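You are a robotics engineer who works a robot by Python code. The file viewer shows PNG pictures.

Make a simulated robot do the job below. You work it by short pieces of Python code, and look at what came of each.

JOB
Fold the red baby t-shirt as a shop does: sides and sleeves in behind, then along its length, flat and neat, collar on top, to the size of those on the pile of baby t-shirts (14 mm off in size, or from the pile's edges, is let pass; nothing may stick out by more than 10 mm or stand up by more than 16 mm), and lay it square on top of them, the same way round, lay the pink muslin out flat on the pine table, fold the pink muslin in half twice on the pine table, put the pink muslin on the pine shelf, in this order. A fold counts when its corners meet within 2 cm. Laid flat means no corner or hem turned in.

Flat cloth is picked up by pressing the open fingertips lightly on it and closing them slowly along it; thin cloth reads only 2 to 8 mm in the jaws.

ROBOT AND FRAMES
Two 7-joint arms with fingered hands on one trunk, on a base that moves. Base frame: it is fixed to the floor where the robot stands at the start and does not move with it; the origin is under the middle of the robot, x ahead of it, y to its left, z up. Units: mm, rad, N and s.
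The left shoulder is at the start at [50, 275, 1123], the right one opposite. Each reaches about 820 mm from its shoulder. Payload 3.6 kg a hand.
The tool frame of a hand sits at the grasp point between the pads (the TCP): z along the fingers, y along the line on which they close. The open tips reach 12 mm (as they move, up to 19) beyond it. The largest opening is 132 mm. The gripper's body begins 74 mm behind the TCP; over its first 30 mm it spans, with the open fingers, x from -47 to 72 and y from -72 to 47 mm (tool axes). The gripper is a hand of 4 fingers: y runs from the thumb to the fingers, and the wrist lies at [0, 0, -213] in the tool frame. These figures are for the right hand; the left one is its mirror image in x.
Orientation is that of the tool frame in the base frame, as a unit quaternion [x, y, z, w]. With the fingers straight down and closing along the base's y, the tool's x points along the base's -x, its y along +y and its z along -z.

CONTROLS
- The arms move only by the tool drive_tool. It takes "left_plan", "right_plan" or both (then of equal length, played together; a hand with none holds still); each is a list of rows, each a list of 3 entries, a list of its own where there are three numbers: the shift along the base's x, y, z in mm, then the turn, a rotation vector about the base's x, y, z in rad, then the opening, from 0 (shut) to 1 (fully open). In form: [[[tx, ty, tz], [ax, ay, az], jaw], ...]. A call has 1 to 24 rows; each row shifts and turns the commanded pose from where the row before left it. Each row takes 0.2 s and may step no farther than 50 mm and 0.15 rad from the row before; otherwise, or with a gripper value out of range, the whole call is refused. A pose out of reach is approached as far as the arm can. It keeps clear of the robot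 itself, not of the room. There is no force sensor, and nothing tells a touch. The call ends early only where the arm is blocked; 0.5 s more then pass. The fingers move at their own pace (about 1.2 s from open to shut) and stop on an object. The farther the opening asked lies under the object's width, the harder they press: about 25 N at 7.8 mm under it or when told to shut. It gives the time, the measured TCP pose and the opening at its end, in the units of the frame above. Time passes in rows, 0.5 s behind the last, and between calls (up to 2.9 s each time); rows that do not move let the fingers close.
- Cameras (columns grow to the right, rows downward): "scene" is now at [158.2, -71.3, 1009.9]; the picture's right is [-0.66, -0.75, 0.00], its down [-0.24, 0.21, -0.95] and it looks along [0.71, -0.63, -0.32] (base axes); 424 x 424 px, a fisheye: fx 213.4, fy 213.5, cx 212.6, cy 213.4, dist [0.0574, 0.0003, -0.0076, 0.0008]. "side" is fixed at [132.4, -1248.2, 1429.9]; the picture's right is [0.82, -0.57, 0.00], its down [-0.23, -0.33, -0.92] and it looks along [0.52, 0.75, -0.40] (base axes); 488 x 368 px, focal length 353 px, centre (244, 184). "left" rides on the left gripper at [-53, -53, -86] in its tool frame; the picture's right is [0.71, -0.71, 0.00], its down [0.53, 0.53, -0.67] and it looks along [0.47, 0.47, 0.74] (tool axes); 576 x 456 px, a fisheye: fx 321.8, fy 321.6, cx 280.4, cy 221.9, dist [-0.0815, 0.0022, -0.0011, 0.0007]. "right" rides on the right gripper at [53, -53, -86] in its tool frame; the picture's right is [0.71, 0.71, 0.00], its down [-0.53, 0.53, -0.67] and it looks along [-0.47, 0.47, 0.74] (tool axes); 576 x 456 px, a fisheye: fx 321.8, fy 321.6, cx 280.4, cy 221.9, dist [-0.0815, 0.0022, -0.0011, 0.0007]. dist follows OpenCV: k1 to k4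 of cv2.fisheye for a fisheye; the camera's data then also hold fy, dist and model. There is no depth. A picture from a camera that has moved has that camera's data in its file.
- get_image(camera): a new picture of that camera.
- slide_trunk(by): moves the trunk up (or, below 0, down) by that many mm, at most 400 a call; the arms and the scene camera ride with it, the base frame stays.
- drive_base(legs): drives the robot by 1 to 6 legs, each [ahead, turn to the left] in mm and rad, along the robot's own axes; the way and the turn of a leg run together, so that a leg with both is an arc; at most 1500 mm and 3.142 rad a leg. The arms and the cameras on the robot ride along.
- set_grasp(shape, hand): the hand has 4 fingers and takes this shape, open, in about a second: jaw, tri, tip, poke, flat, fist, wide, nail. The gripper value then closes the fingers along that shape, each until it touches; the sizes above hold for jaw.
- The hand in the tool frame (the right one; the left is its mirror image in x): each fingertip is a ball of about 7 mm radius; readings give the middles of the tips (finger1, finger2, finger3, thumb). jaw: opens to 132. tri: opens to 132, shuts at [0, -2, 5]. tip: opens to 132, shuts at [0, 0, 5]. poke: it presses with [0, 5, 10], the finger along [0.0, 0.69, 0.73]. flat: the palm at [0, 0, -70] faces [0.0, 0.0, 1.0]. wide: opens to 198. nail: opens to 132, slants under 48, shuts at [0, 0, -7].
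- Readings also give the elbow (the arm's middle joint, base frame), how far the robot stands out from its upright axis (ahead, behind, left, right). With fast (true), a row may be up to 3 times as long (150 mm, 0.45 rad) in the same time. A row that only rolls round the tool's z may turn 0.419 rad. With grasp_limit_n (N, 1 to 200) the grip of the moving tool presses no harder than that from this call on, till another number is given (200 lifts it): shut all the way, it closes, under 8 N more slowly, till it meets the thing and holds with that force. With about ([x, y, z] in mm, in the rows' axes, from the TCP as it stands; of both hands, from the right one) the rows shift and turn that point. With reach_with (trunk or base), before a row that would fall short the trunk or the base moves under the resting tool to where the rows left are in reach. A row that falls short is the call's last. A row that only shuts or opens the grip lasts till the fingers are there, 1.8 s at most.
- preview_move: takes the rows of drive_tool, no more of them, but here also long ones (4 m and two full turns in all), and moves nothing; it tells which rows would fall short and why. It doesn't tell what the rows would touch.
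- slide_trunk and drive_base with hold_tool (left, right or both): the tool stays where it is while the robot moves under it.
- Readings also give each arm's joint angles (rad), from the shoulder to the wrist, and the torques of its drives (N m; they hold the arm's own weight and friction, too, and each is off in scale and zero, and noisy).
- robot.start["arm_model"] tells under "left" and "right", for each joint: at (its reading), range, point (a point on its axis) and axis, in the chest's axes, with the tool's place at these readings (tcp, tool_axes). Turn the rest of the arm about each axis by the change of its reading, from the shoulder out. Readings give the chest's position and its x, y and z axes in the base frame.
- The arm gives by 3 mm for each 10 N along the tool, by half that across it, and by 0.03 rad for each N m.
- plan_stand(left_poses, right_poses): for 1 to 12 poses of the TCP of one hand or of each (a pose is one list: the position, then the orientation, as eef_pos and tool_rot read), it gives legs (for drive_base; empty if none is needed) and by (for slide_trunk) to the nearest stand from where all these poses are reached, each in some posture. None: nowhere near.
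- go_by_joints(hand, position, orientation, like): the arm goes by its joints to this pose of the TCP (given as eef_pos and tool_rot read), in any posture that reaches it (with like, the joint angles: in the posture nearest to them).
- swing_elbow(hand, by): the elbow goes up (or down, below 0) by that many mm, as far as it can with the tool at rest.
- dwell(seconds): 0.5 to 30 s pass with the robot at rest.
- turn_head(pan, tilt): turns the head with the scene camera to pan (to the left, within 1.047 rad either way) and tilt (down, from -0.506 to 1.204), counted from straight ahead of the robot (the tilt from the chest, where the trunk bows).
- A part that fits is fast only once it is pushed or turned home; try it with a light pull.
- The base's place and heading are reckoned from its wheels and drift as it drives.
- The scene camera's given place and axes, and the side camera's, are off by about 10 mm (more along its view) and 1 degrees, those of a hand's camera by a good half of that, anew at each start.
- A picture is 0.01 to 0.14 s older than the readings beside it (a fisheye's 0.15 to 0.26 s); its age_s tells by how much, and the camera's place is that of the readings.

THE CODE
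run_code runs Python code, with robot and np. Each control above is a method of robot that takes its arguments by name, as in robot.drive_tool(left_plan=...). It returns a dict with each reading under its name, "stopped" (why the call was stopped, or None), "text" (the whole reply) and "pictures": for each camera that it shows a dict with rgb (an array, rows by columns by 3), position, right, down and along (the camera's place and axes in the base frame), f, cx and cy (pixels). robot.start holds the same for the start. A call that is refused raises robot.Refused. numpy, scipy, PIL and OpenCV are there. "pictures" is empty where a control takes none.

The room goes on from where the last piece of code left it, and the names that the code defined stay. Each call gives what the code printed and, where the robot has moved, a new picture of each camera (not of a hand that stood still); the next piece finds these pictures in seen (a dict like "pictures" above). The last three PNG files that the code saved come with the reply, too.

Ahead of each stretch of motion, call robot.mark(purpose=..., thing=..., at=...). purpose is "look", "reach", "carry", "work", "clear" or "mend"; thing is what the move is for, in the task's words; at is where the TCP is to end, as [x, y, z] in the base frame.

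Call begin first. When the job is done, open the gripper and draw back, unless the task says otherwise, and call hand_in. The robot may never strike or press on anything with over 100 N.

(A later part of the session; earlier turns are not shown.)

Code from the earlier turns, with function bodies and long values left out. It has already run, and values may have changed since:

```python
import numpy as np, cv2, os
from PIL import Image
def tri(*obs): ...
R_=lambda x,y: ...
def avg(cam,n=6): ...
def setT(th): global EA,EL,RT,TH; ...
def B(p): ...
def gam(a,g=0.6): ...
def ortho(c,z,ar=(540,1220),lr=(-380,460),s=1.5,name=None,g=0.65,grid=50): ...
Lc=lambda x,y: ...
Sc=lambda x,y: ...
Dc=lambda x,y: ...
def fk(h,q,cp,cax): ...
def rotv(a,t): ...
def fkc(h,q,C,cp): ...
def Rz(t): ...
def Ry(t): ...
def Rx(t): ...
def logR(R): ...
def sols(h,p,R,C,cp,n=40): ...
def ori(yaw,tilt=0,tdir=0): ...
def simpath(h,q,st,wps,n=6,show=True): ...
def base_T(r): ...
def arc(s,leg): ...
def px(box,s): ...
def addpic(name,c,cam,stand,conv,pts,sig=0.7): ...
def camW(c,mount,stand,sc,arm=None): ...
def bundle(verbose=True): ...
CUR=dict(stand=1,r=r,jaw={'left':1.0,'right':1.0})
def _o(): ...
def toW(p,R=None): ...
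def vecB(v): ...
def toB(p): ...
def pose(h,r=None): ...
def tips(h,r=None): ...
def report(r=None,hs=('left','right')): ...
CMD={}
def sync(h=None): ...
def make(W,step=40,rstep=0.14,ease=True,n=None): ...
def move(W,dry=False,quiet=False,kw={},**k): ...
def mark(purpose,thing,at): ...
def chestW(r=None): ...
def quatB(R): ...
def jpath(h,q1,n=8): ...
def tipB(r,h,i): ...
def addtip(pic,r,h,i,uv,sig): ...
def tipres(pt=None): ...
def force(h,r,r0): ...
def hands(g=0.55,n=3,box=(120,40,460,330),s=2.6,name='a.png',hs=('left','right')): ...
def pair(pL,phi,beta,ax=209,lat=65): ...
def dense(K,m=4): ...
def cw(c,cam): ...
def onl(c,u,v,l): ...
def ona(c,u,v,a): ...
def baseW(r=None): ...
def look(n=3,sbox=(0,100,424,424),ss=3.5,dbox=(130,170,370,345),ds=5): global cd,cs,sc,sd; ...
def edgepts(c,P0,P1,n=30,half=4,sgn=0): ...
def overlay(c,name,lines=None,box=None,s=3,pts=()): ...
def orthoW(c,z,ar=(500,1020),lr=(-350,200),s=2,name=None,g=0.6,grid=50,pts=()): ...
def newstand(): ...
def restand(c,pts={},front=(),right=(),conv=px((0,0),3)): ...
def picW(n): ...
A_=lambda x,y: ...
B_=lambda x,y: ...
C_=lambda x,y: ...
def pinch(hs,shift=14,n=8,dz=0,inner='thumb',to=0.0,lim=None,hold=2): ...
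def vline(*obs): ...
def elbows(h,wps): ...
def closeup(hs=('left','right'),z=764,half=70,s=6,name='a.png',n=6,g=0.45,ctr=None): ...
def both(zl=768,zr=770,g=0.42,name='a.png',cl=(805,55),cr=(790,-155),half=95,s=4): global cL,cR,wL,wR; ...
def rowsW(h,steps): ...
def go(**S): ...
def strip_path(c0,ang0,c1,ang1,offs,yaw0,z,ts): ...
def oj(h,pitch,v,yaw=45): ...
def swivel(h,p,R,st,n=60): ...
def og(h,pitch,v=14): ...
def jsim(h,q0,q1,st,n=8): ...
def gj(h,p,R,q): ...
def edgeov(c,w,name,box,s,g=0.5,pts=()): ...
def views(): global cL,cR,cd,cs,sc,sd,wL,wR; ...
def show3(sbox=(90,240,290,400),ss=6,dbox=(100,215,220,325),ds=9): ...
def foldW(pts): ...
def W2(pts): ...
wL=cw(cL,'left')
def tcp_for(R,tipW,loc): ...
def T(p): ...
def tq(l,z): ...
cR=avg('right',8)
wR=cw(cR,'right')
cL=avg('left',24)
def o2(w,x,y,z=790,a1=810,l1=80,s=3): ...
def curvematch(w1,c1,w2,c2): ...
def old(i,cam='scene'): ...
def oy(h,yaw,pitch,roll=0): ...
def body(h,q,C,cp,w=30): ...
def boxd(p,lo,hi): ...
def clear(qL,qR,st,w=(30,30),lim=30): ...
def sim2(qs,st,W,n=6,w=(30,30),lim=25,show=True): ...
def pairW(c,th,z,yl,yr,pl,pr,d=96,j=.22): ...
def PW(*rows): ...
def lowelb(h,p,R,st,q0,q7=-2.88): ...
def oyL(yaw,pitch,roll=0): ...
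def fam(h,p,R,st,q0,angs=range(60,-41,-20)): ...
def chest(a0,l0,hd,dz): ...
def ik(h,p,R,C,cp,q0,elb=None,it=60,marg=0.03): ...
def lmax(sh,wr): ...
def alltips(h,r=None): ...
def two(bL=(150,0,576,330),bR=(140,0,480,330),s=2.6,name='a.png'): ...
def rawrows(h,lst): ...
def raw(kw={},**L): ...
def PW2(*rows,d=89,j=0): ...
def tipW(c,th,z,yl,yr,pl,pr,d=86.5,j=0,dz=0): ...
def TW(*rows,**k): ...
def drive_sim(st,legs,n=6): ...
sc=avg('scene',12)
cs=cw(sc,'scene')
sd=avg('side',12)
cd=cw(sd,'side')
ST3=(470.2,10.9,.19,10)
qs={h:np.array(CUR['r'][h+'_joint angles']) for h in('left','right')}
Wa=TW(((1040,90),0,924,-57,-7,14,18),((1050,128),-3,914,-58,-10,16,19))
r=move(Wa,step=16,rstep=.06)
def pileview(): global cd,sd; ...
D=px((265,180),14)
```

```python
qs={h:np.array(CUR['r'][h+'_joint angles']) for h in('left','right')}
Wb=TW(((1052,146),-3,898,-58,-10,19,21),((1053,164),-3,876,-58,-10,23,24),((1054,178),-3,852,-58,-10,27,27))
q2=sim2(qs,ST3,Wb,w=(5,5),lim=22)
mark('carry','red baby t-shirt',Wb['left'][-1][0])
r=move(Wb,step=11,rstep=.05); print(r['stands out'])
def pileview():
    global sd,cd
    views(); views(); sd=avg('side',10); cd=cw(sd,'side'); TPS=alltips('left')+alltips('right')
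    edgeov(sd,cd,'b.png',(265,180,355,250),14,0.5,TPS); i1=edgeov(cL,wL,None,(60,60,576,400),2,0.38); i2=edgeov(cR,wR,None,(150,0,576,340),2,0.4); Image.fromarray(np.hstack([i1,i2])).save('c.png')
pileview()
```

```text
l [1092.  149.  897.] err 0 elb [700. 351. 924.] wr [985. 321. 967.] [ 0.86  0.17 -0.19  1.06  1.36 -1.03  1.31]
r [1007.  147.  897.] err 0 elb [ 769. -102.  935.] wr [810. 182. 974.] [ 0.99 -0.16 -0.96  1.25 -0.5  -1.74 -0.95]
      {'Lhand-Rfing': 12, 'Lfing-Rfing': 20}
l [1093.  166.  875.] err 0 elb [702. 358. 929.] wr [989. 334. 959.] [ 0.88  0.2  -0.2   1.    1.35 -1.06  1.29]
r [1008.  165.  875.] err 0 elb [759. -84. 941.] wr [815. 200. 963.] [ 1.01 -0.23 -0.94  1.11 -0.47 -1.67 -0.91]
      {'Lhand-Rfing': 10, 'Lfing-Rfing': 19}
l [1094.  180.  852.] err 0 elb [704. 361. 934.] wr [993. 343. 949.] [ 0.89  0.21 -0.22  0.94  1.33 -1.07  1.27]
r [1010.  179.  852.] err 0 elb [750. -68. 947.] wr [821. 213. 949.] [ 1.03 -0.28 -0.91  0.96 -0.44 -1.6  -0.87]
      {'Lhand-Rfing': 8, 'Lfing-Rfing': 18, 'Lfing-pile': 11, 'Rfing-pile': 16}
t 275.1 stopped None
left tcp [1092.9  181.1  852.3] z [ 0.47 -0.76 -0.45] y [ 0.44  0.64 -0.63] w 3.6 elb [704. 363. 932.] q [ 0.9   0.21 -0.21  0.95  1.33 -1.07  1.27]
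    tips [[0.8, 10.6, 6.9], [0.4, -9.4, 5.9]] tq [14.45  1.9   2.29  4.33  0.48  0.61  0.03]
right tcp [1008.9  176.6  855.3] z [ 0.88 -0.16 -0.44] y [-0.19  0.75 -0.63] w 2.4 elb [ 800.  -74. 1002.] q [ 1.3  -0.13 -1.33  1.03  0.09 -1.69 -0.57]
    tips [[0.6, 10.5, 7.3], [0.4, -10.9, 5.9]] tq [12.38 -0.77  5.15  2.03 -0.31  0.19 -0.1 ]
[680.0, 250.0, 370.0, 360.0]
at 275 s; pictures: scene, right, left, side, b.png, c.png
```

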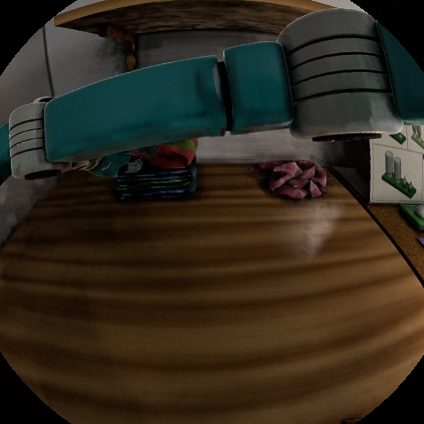

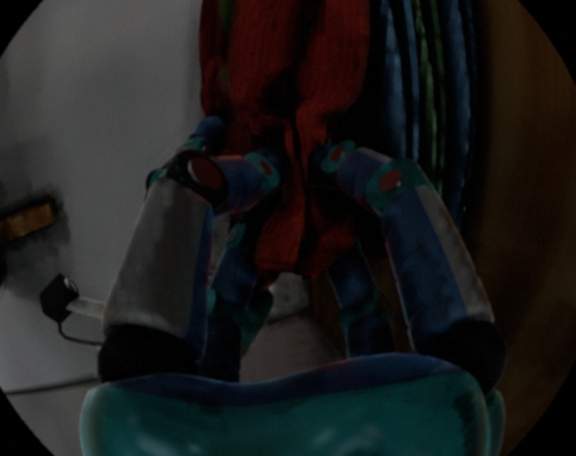

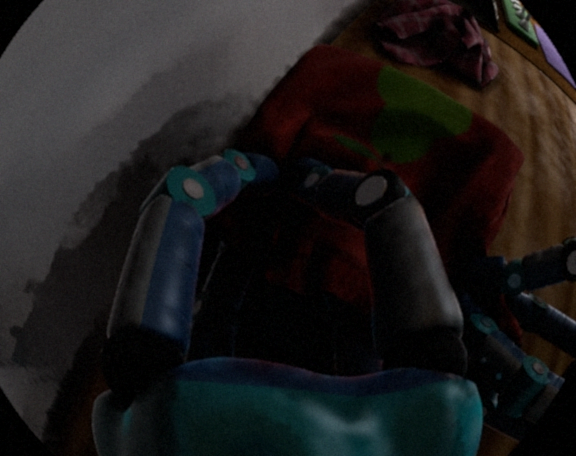

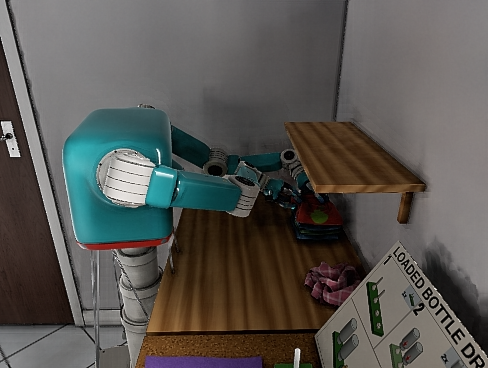

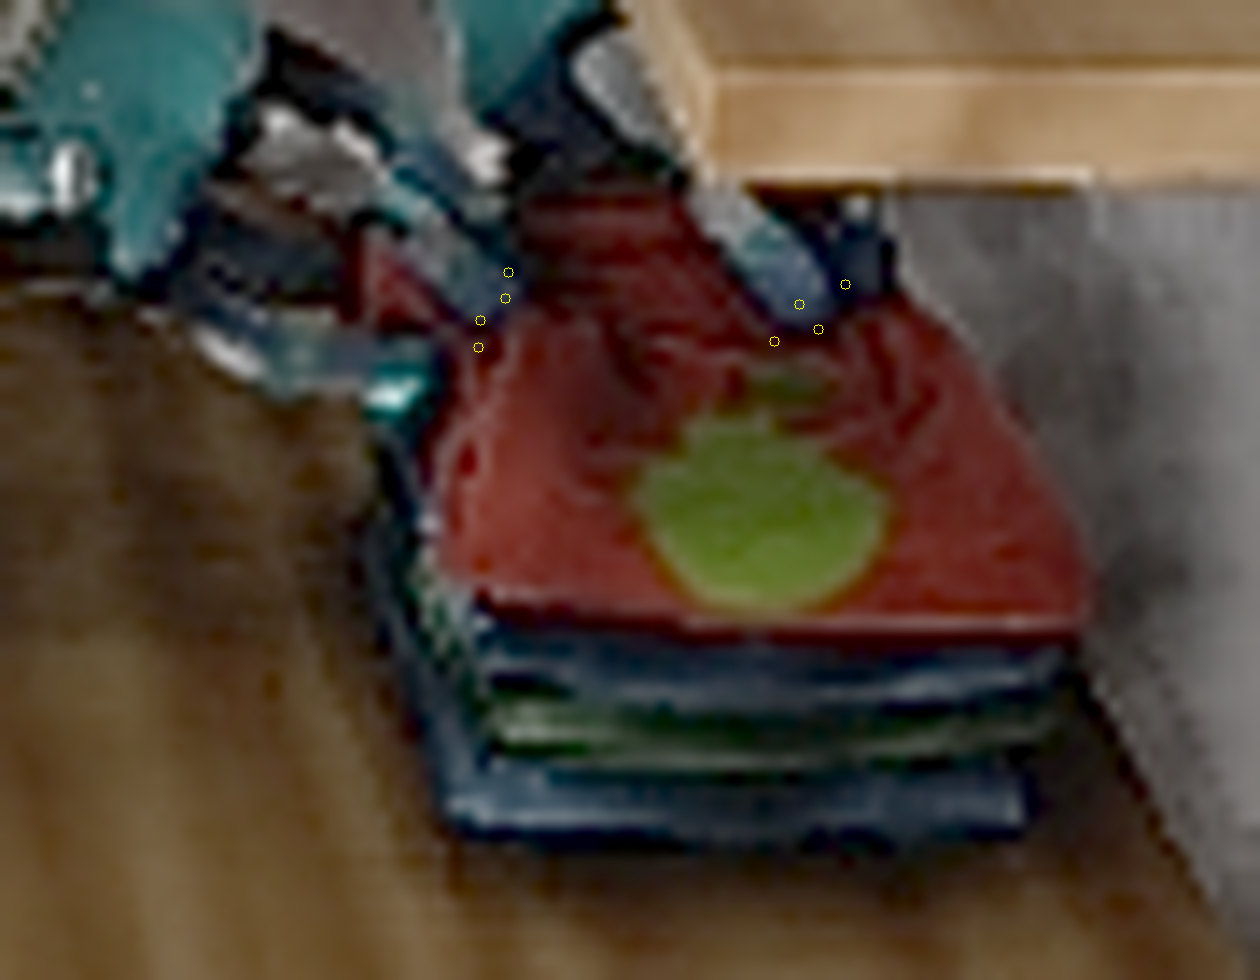

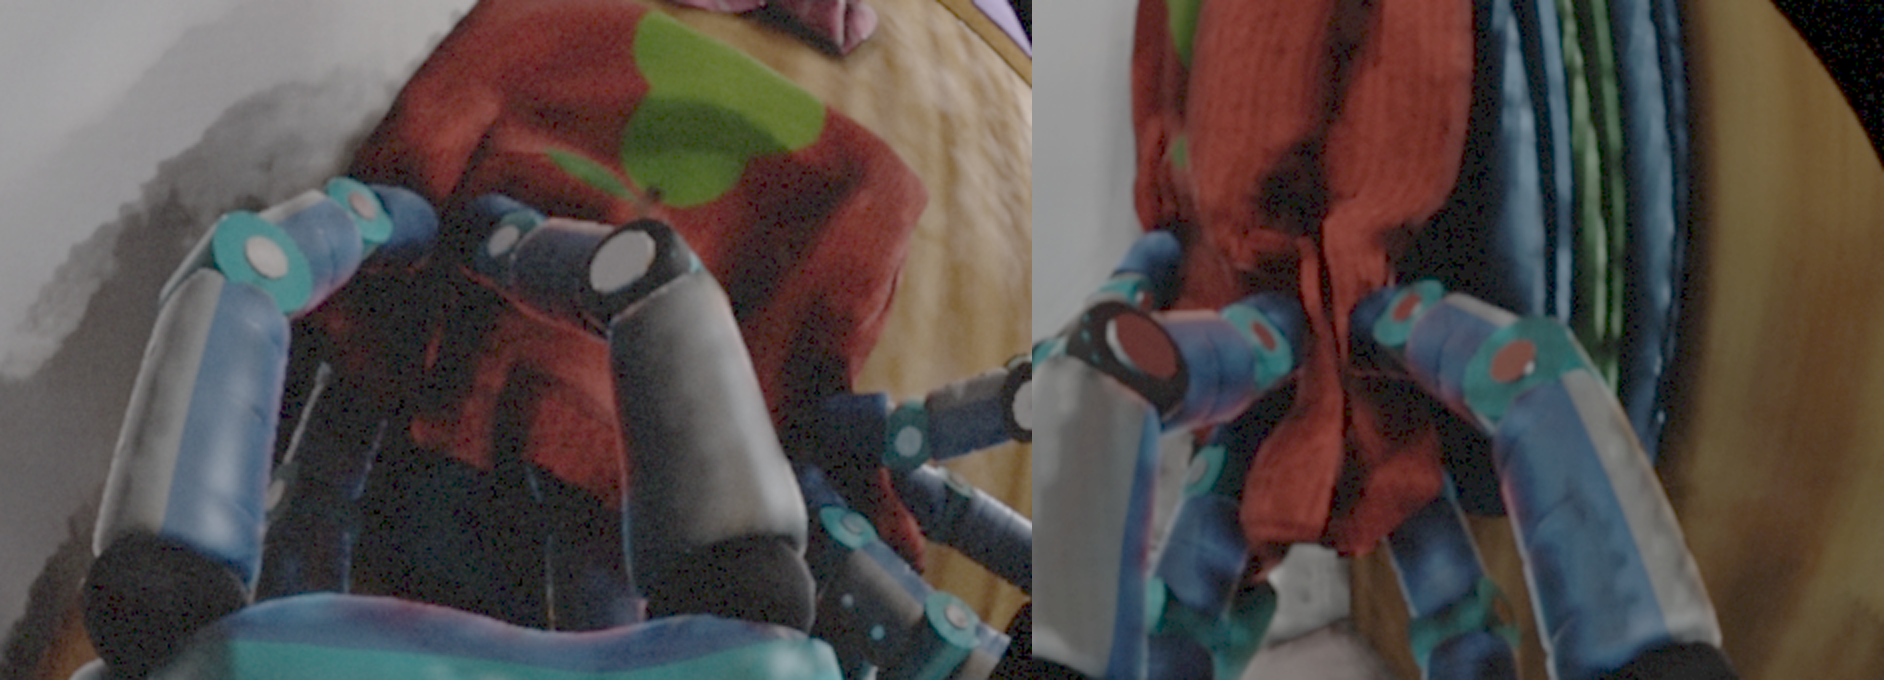

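```python
sc=avg('scene',12); cs=cw(sc,'scene'); edgeov(sc,cs,'a.png',(85,120,225,210),11,0.42)
edgeov(cL,wL,'c.png',(200,0,576,330),3.4,0.38,[(998,60,813),(1138,68,813),(991,207,813),(1137,205,816),(1023,232,813),(1103,232,813)])
```

```text
at 275 s; pictures: a.png, c.png
```

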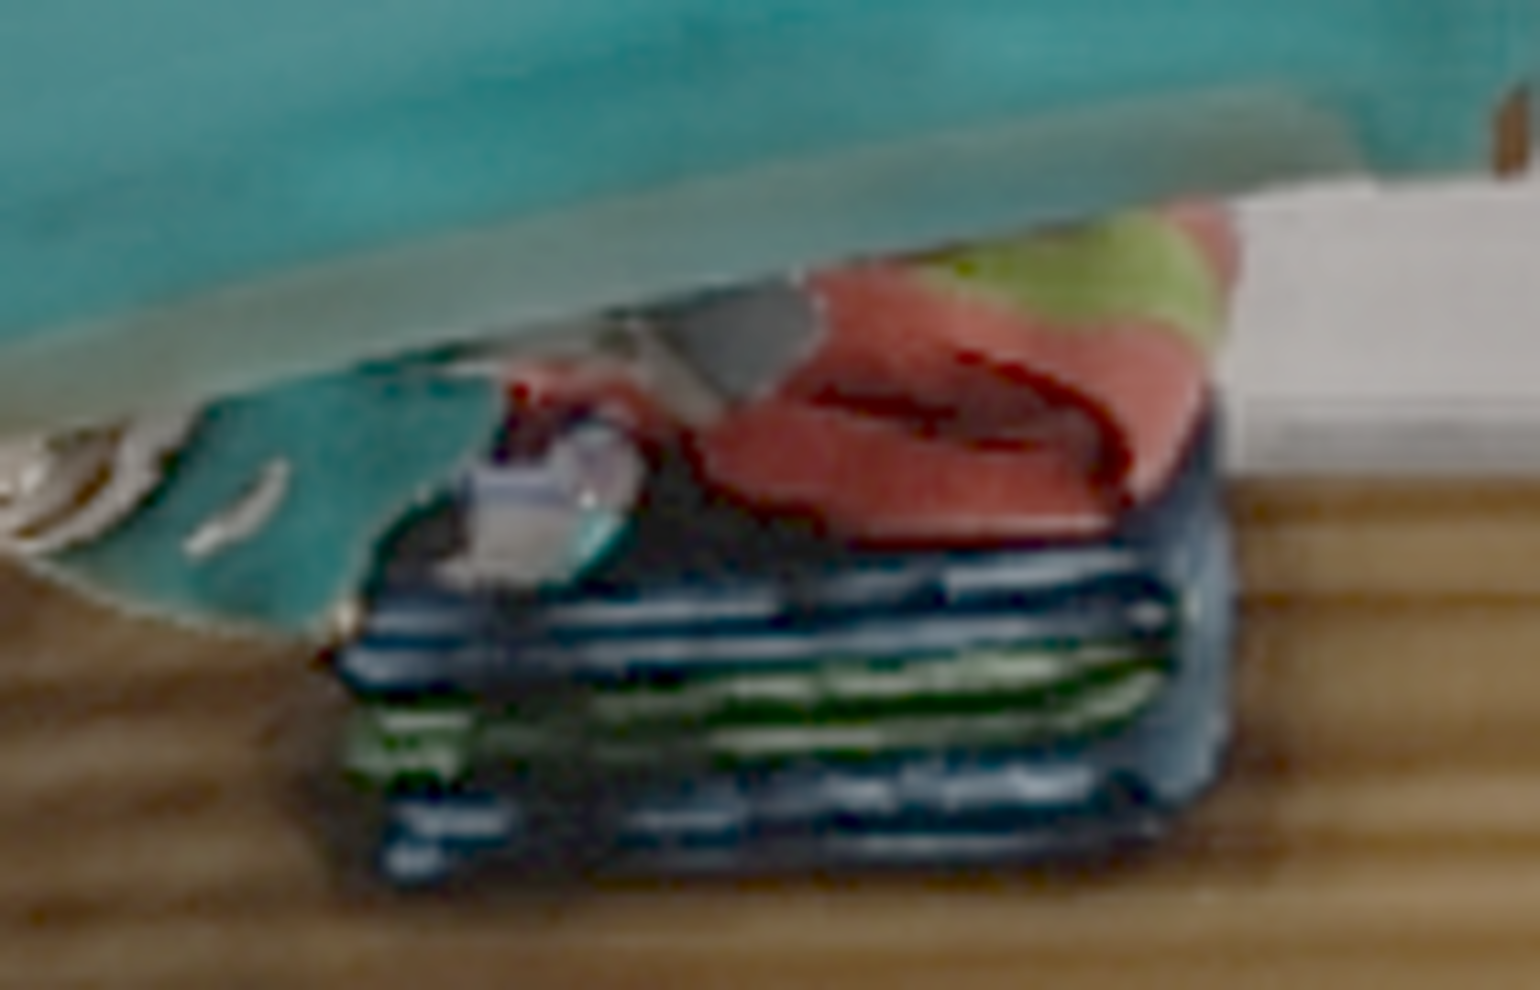

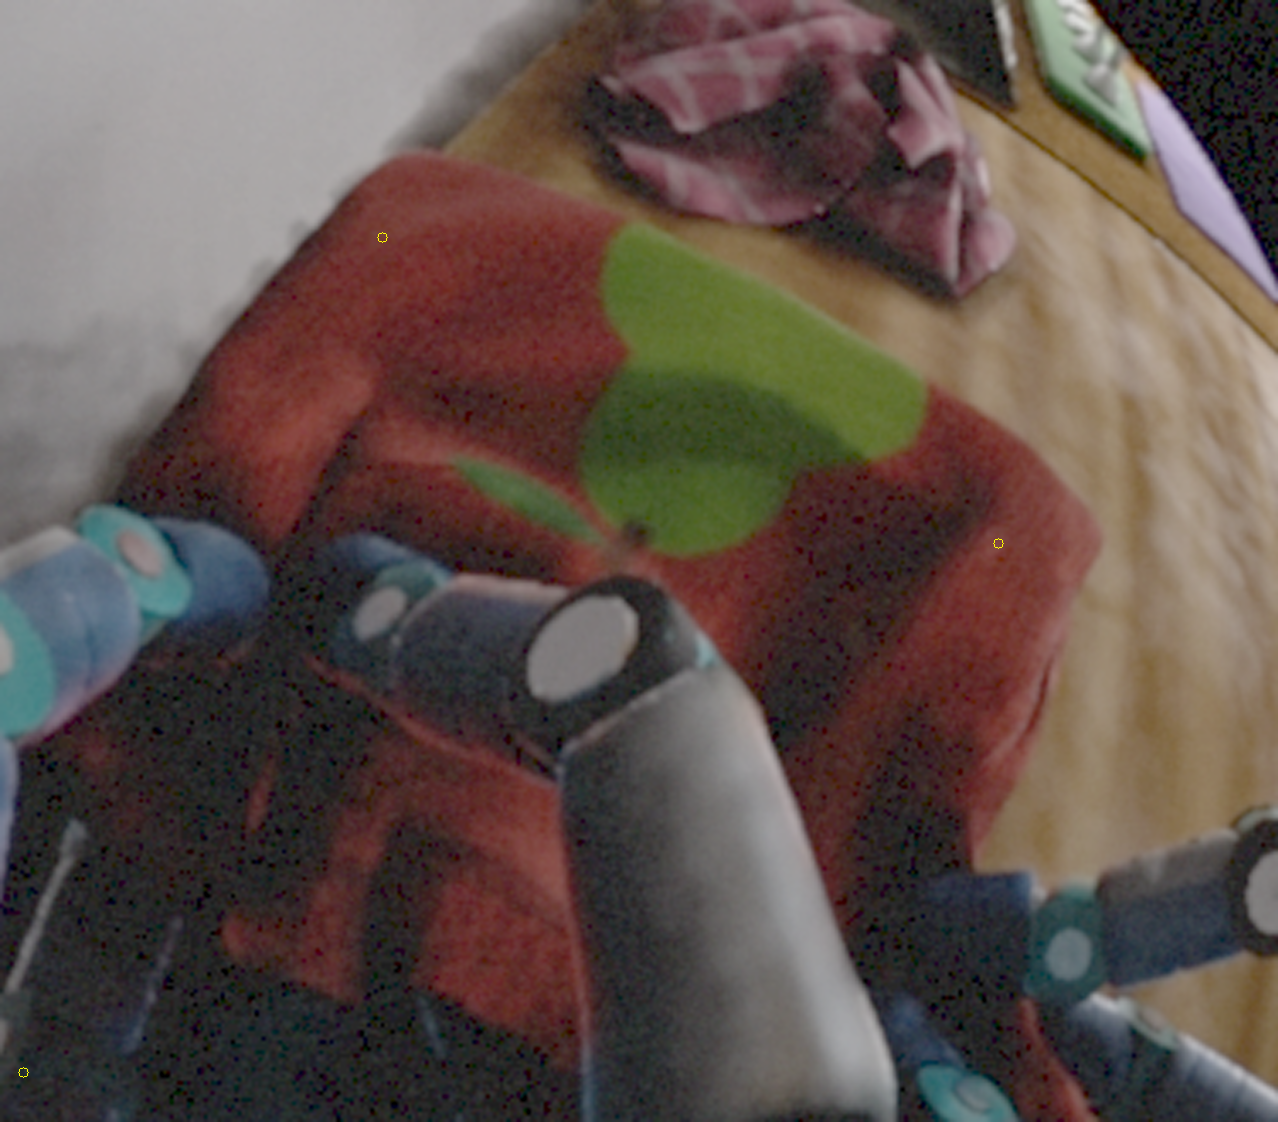

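```python
qs={h:np.array(CUR['r'][h+'_joint angles']) for h in('left','right')}
Wc=TW(((1060,190),-3,843,-60,-14,29,28))
q2=sim2(qs,ST3,Wc,w=(5,5),lim=35)
mark('carry','red baby t-shirt',Wc['left'][-1][0])
r=move(Wc,step=5,rstep=.03); print(r['stands out'])
pileview(); sc=avg('scene',12); cs=cw(sc,'scene'); edgeov(sc,cs,'a.png',(85,120,225,210),11,0.42)
```

```text
l [1101.  192.  843.] err 0 elb [717. 360. 951.] wr [1007.  355.  947.] [ 0.96  0.22 -0.21  0.79  1.36 -1.11  1.17]
r [1016.  192.  843.] err 0 elb [ 763.  -36. 1010.] wr [832. 238. 944.] [ 1.33 -0.3  -1.29  0.68  0.12 -1.56 -0.57]
      {'Lhand-Rfing': 8, 'Lfing-pile': 4, 'Rfing-pile': 6, 'Lfing-Rfing': 19, 'Lfore-Rfore': 29, 'Lfore-Rhand': 30}
!! left off by [-5. -8.  6.]
!! right off by [ -7. -15.  13.]
t: 275.9
left_eef_pos: [1009.1, -468.2, 848.9]
left_tool_rot: [0.351, 0.779, -0.485, 0.183]
left_gripper_width: 3.6
left_shape: jaw
left_fingertips: [[-11.8, 0.0, 5.7], [0.8, 10.6, 6.9], [11.2, -0.1, 6.1], [0.4, -9.4, 5.9]]
left_joint angles: [0.918, 0.213, -0.211, 0.909, 1.337, -1.091, 1.241]
left_joint torques: [14.1, 2.79, 2.37, 4.07, 0.43, 0.61, 0.06]
left_elbow: [792.1, -102.0, 937.1]
right_eef_pos: [933.4, -426.1, 855.4]
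right_tool_rot: [-0.003, 0.849, -0.372, 0.374]
right_gripper_width: 2.4
right_shape: jaw
right_fingertips: [[11.3, 0.0, 7.1], [0.6, 10.5, 7.3], [-10.6, 0.0, 6.5], [0.4, 
t 275.9 stopped None
left tcp [1095.3  184.8  848.9] z [ 0.46 -0.76 -0.46] y [ 0.44  0.64 -0.63] w 3.6 elb [709. 363. 937.] q [ 0.92  0.21 -0.21  0.91  1.34 -1.09  1.24]
    tips [[0.8, 10.6, 6.9], [0.4, -9.4, 5.9]] tq [14.1   2.79  2.37  4.07  0.43  0.61  0.06]
right tcp [1009.1  176.5  855.4] z [ 0.88 -0.16 -0.44] y [-0.19  0.75 -0.63] w 2.4 elb [ 800.  -74. 1002.] q [ 1.3  -0.13 -1.33  1.03  0.09 -1.69 -0.57]
    tips [[0.6, 10.5, 7.3], [0.4, -10.9, 5.9]] tq [12.3  -1.22  4.89  1.86 -0.3   0.1  -0.07]
[680.0, 250.0, 370.0, 360.0]
at 276 s; pictures: scene, left, side, b.png, c.png, a.png
```

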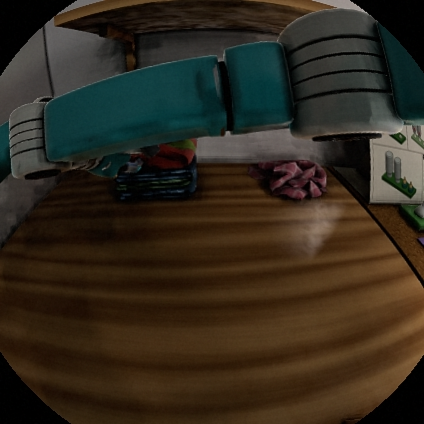

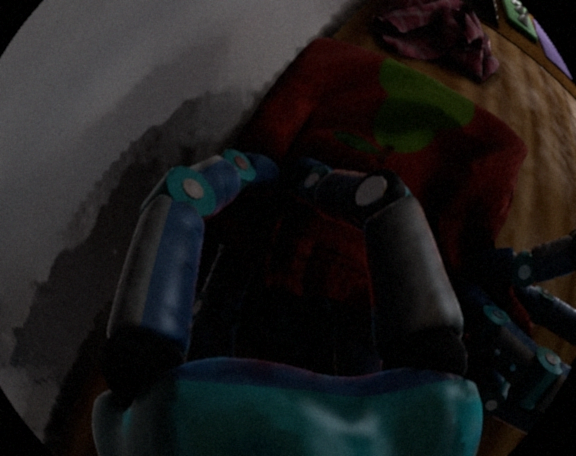

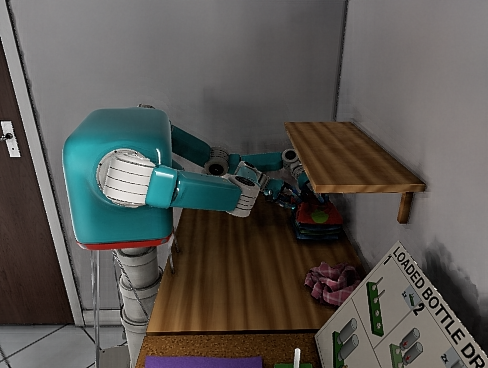

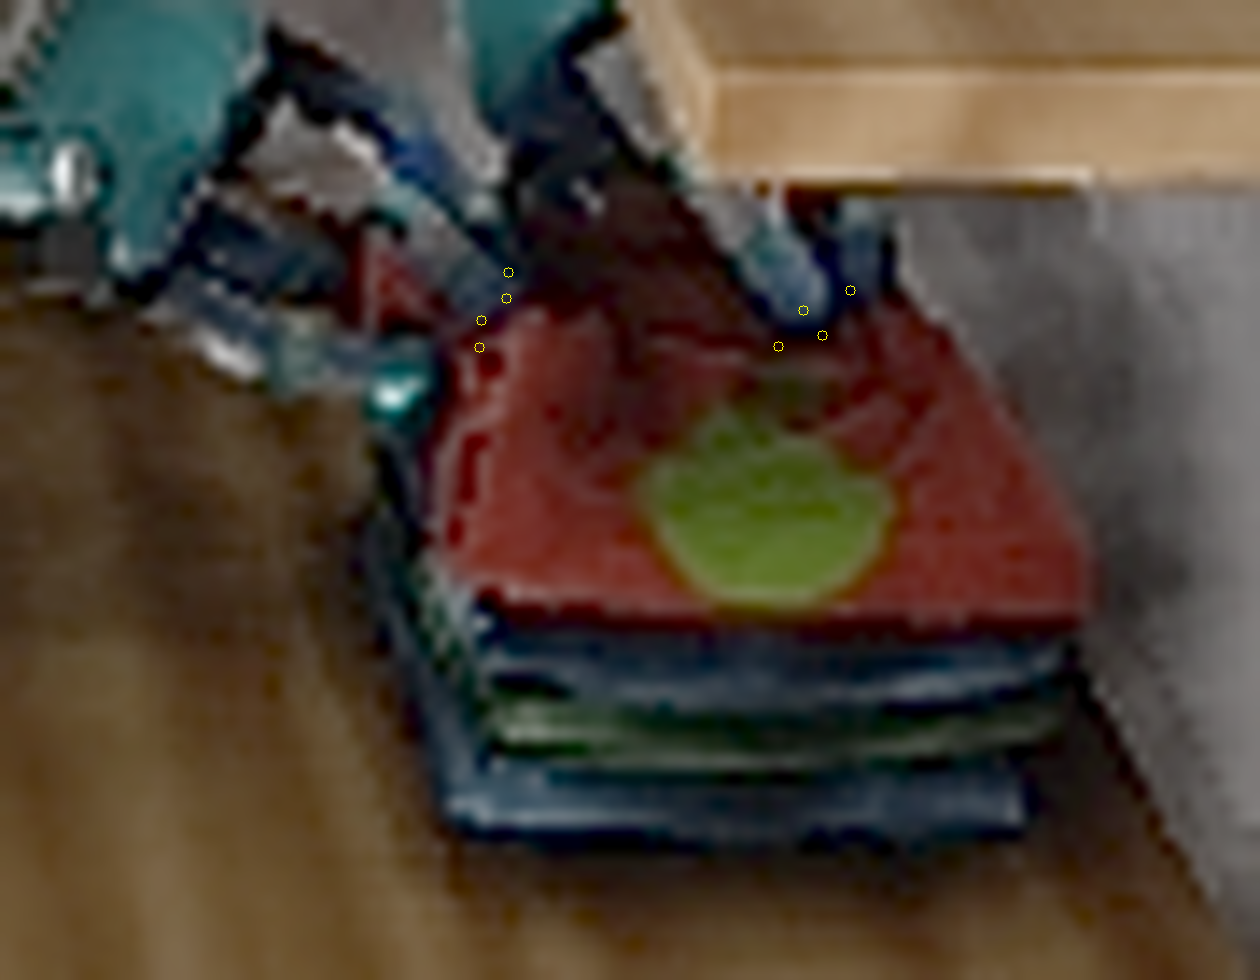

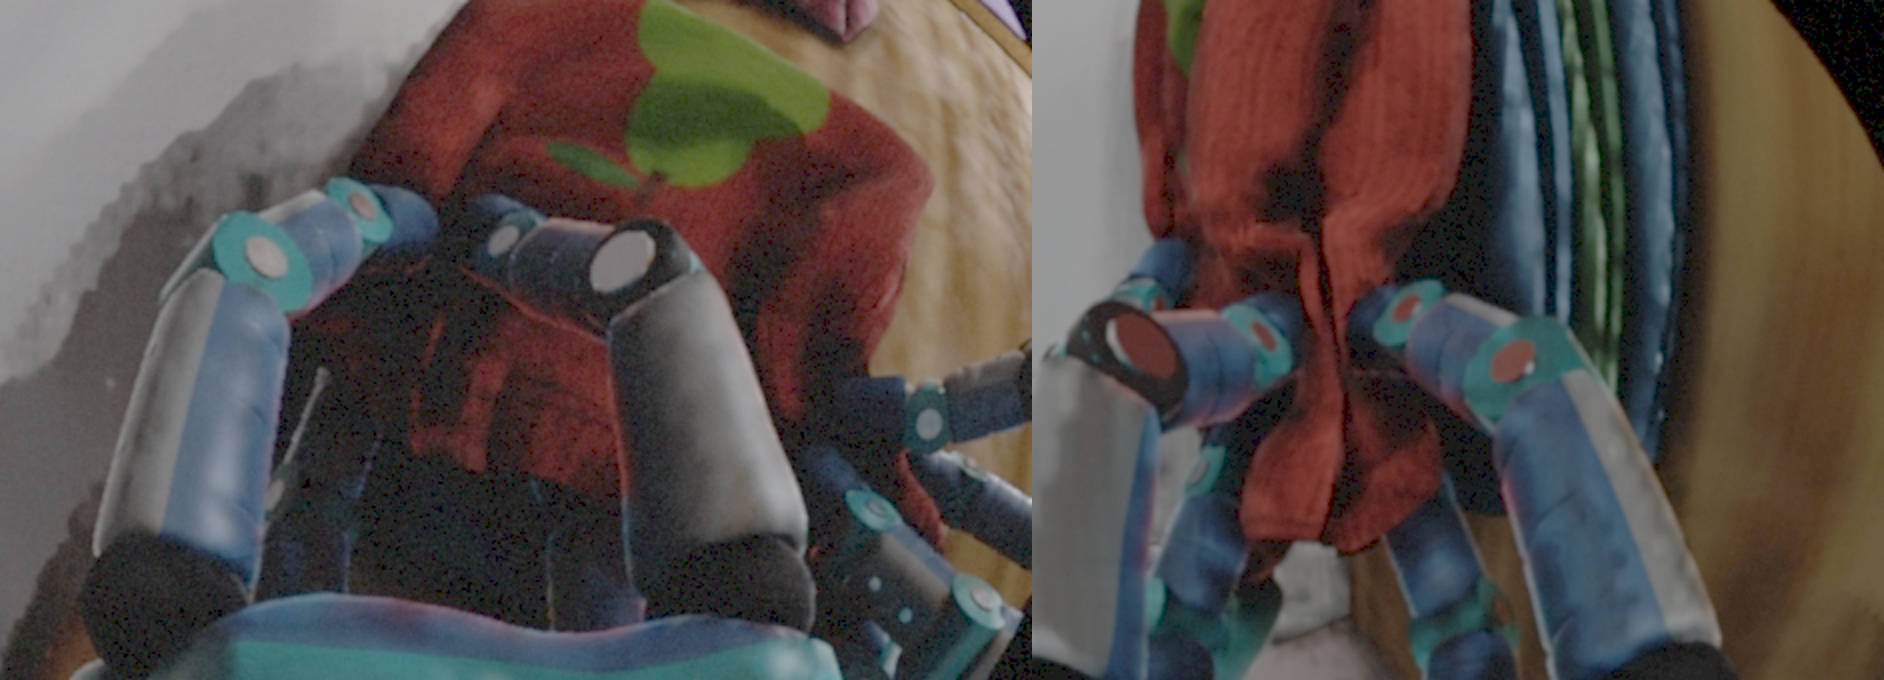

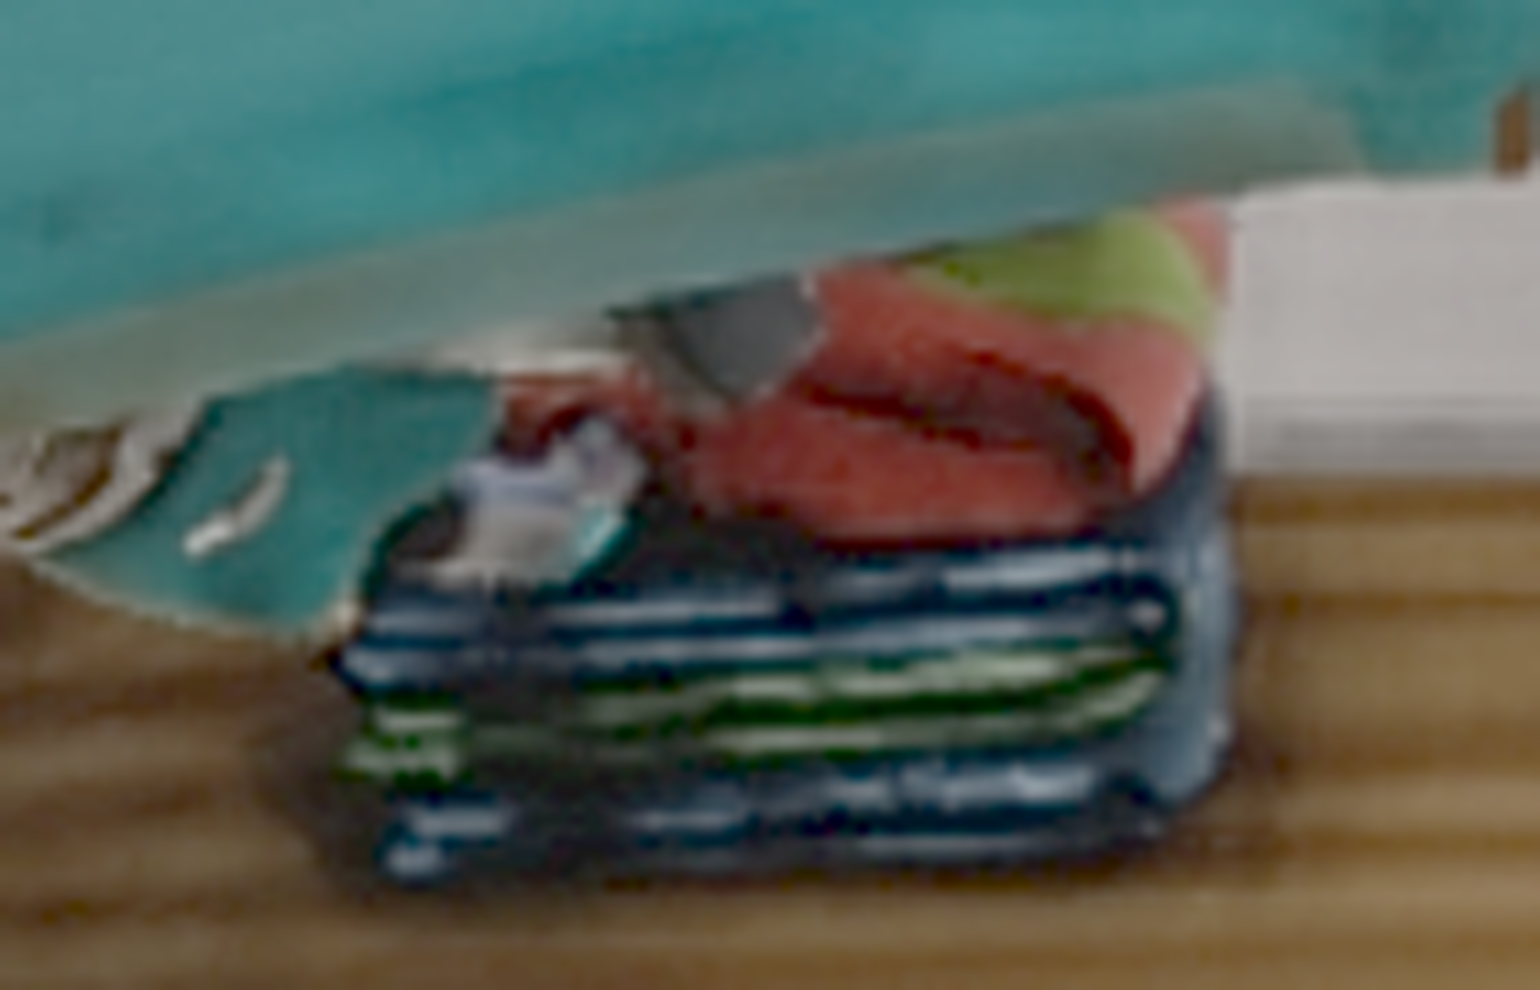

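```python
print(CUR['r']['text'][-700:])
for yr,pr,l in [(-14,28,190),(-5,28,190),(0,28,190),(5,28,190),(-5,38,190)]:
    Wt=TW(((1060,l),-3,843,-60,yr,29,pr)); print('---',yr,pr,l); move(Wt,dry=True,step=8)
```

```text
-1.328, 1.031, 0.089, -1.686, -0.574]
right_joint torques: [12.3, -1.22, 4.89, 1.86, -0.3, 0.1, -0.07]
right_elbow: [619.0, -514.1, 1001.9]
right hand out of reach, approached as far as the arm can: row 2 (row 2: the arm would meet the robot's body; short by 4.0 mm and 0.017 rad)
left joints allow a turn about the tool's z of: [4.189, -1.745]
right joints allow a turn about the tool's z of: [0.0, -0.698]
trunk travel left (down, up): [-386.0, 290.0]
robot x, y, heading: [395.7, -256.5, -0.412]
stands out: [680.0, 250.0, 370.0, 360.0]
chest position: [405.8, -258.2, 1109.4]
chest axes: [[0.9159, -0.3989, -0.045], [0.3993, 0.9168, 0.0], [0.0412, -0.018, 0.999]]
head pan, tilt: [-0.199, 0.649]
--- -14 28 190
rows 4
right hand would fall short: row 1, 2, 3 (row 1: the arm would meet the robot's body; short by 4.0 mm and 0.017 rad; the last pose is in reach with the trunk moved by -300.0 mm; with reach_with the robot looks for a place from which the rows are in reach)
left fingertips at the last pose, as now bent (base frame): [[1026.0, -475.0, 847.0], [1026.0, -468.0, 832.0], [1010.0, -466.0, 833.0], [1011.0, -473.0, 846.0]]
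right fingertips at the last pose, as now bent (base frame): [[942.0, -423.0, 833.0], [954.0, -413.0, 833.0], [959.0, -419.0, 846.0], [947.0, -428.0, 847.0]]
--- -5 28 190
rows 4
every row is in reach
left fingertips at the last pose, as now bent (base frame): [[1026.0, -475.0, 847.0], [1026.0, -468.0, 832.0], [1010.0, -466.0, 833.0], [1011.0, -473.0, 846.0]]
right fingertips at the last pose, as now bent (base frame): [[943.0, -424.0, 833.0], [953.0, -412.0, 833.0], [959.0, -417.0, 846.0], [948.0, -428.0, 847.0]]
--- 0 28 190
rows 4
every row is in reach
left fingertips at the last pose, as now bent (base frame): [[1026.0, -475.0, 847.0], [1026.0, -468.0, 832.0], [1010.0, -466.0, 833.0], [1011.0, -473.0, 846.0]]
right fingertips at the last pose, as now bent (base frame): [[943.0, -425.0, 833.0], [952.0, -412.0, 833.0], [958.0, -416.0, 846.0], [949.0, -429.0, 847.0]]
--- 5 28 190
rows 4
every row is in reach
left fingertips at the last pose, as now bent (base frame): [[1026.0, -475.0, 847.0], [1026.0, -468.0, 832.0], [1010.0, -466.0, 833.0], [1011.0, -473.0, 846.0]]
right fingertips at the last pose, as now bent (base frame): [[944.0, -426.0, 833.0], [951.0, -412.0, 833.0], [958.0, -416.0, 846.0], [949.0, -429.0, 847.0]]
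--- -5 38 190
rows 4
every row is in reach
left fingertips at the last pose, as now bent (base frame): [[1026.0, -475.0, 847.0], [1026.0, -468.0, 832.0], [1010.0, -466.0, 833.0], [1011.0, -473.0, 846.0]]
right fingertips at the last pose, as now bent (base frame): [[942.0, -424.0, 833.0], [952.0, -412.0, 833.0], [959.0, -418.0, 845.0], [949.0, -429.0, 846.0]]
at 276 s; pictures: scene, side
```

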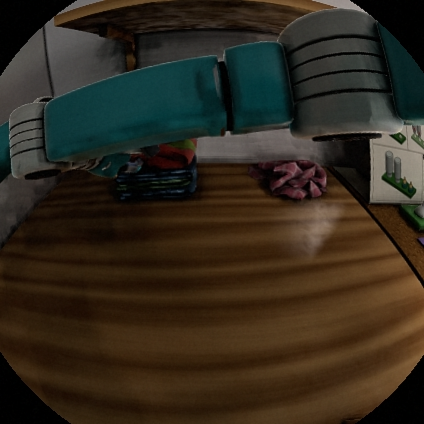

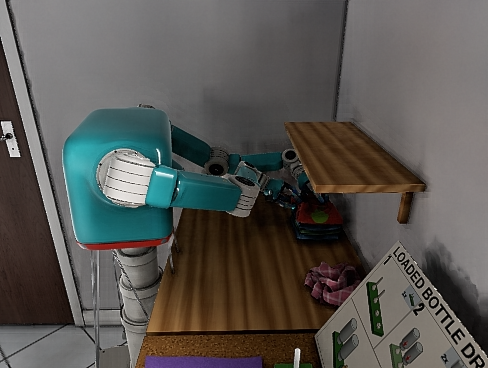

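```python
Wc=TW(((1060,183),-2,851,-60,-6,29,28)); move(Wc,dry=True,step=4)
mark('carry','red baby t-shirt',Wc['left'][-1][0])
r=move(Wc,step=4,rstep=.04)
mark('clear','red baby t-shirt',Wc['left'][-1][0])
r=raw(left=[(*CMD['left'],.46)],right=[(*CMD['right'],.46)])
pileview(); sc=avg('scene',12); cs=cw(sc,'scene'); edgeov(sc,cs,'a.png',(85,120,225,210),11,0.42)
```

```text
rows 4
every row is in reach
left fingertips at the last pose, as now bent (base frame): [[1023.0, -480.0, 855.0], [1022.0, -473.0, 840.0], [1007.0, -471.0, 841.0], [1007.0, -478.0, 854.0]]
right fingertips at the last pose, as now bent (base frame): [[939.0, -431.0, 841.0], [949.0, -419.0, 841.0], [954.0, -424.0, 854.0], [943.0, -435.0, 855.0]]
t 277.0 stopped None
left tcp [1100.1  187.   850.3] z [ 0.44 -0.76 -0.48] y [ 0.44  0.65 -0.62] w 3.6 elb [716. 361. 948.] q [ 0.96  0.21 -0.22  0.85  1.34 -1.11  1.22]
    tips [[0.8, 10.6, 6.9], [0.4, -9.4, 5.9]] tq [15.39  2.74  2.1   4.18  0.48  0.73  0.09]
right tcp [1015.7  183.1  850.9] z [ 0.88 -0.09 -0.47] y [-0.26  0.74 -0.63] w 2.4 elb [ 805.  -82. 1002.] q [ 1.29 -0.1  -1.32  1.05  0.11 -1.61 -0.61]
    tips [[0.6, 10.5, 7.3], [0.4, -10.9, 5.9]] tq [12.75 -1.1   4.8   2.31 -0.13  0.37 -0.12]
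t 278.4 stopped None
left tcp [1101.1  186.1  850.7] z [ 0.44 -0.75 -0.49] y [ 0.44  0.65 -0.62] w 61.8 elb [718. 361. 949.] q [ 0.96  0.21 -0.22  0.85  1.34 -1.1   1.22]
    tips [[0.0, 37.6, 5.6], [0.0, -37.1, 5.4]] tq [13.95  2.55  1.96  4.01  0.44  0.17  0.01]
right tcp [1014.5  184.3  852.3] z [ 0.88 -0.09 -0.47] y [-0.26  0.74 -0.62] w 61.5 elb [ 805.  -82. 1002.] q [ 1.29 -0.1  -1.32  1.06  0.11 -1.62 -0.61]
    tips [[-0.3, 36.4, 5.0], [0.3, -37.2, 5.2]] tq [11.43  0.48  4.64  1.12  0.01  0.1  -0.05]
at 278 s; pictures: scene, right, left, side, b.png, c.png, a.png
```

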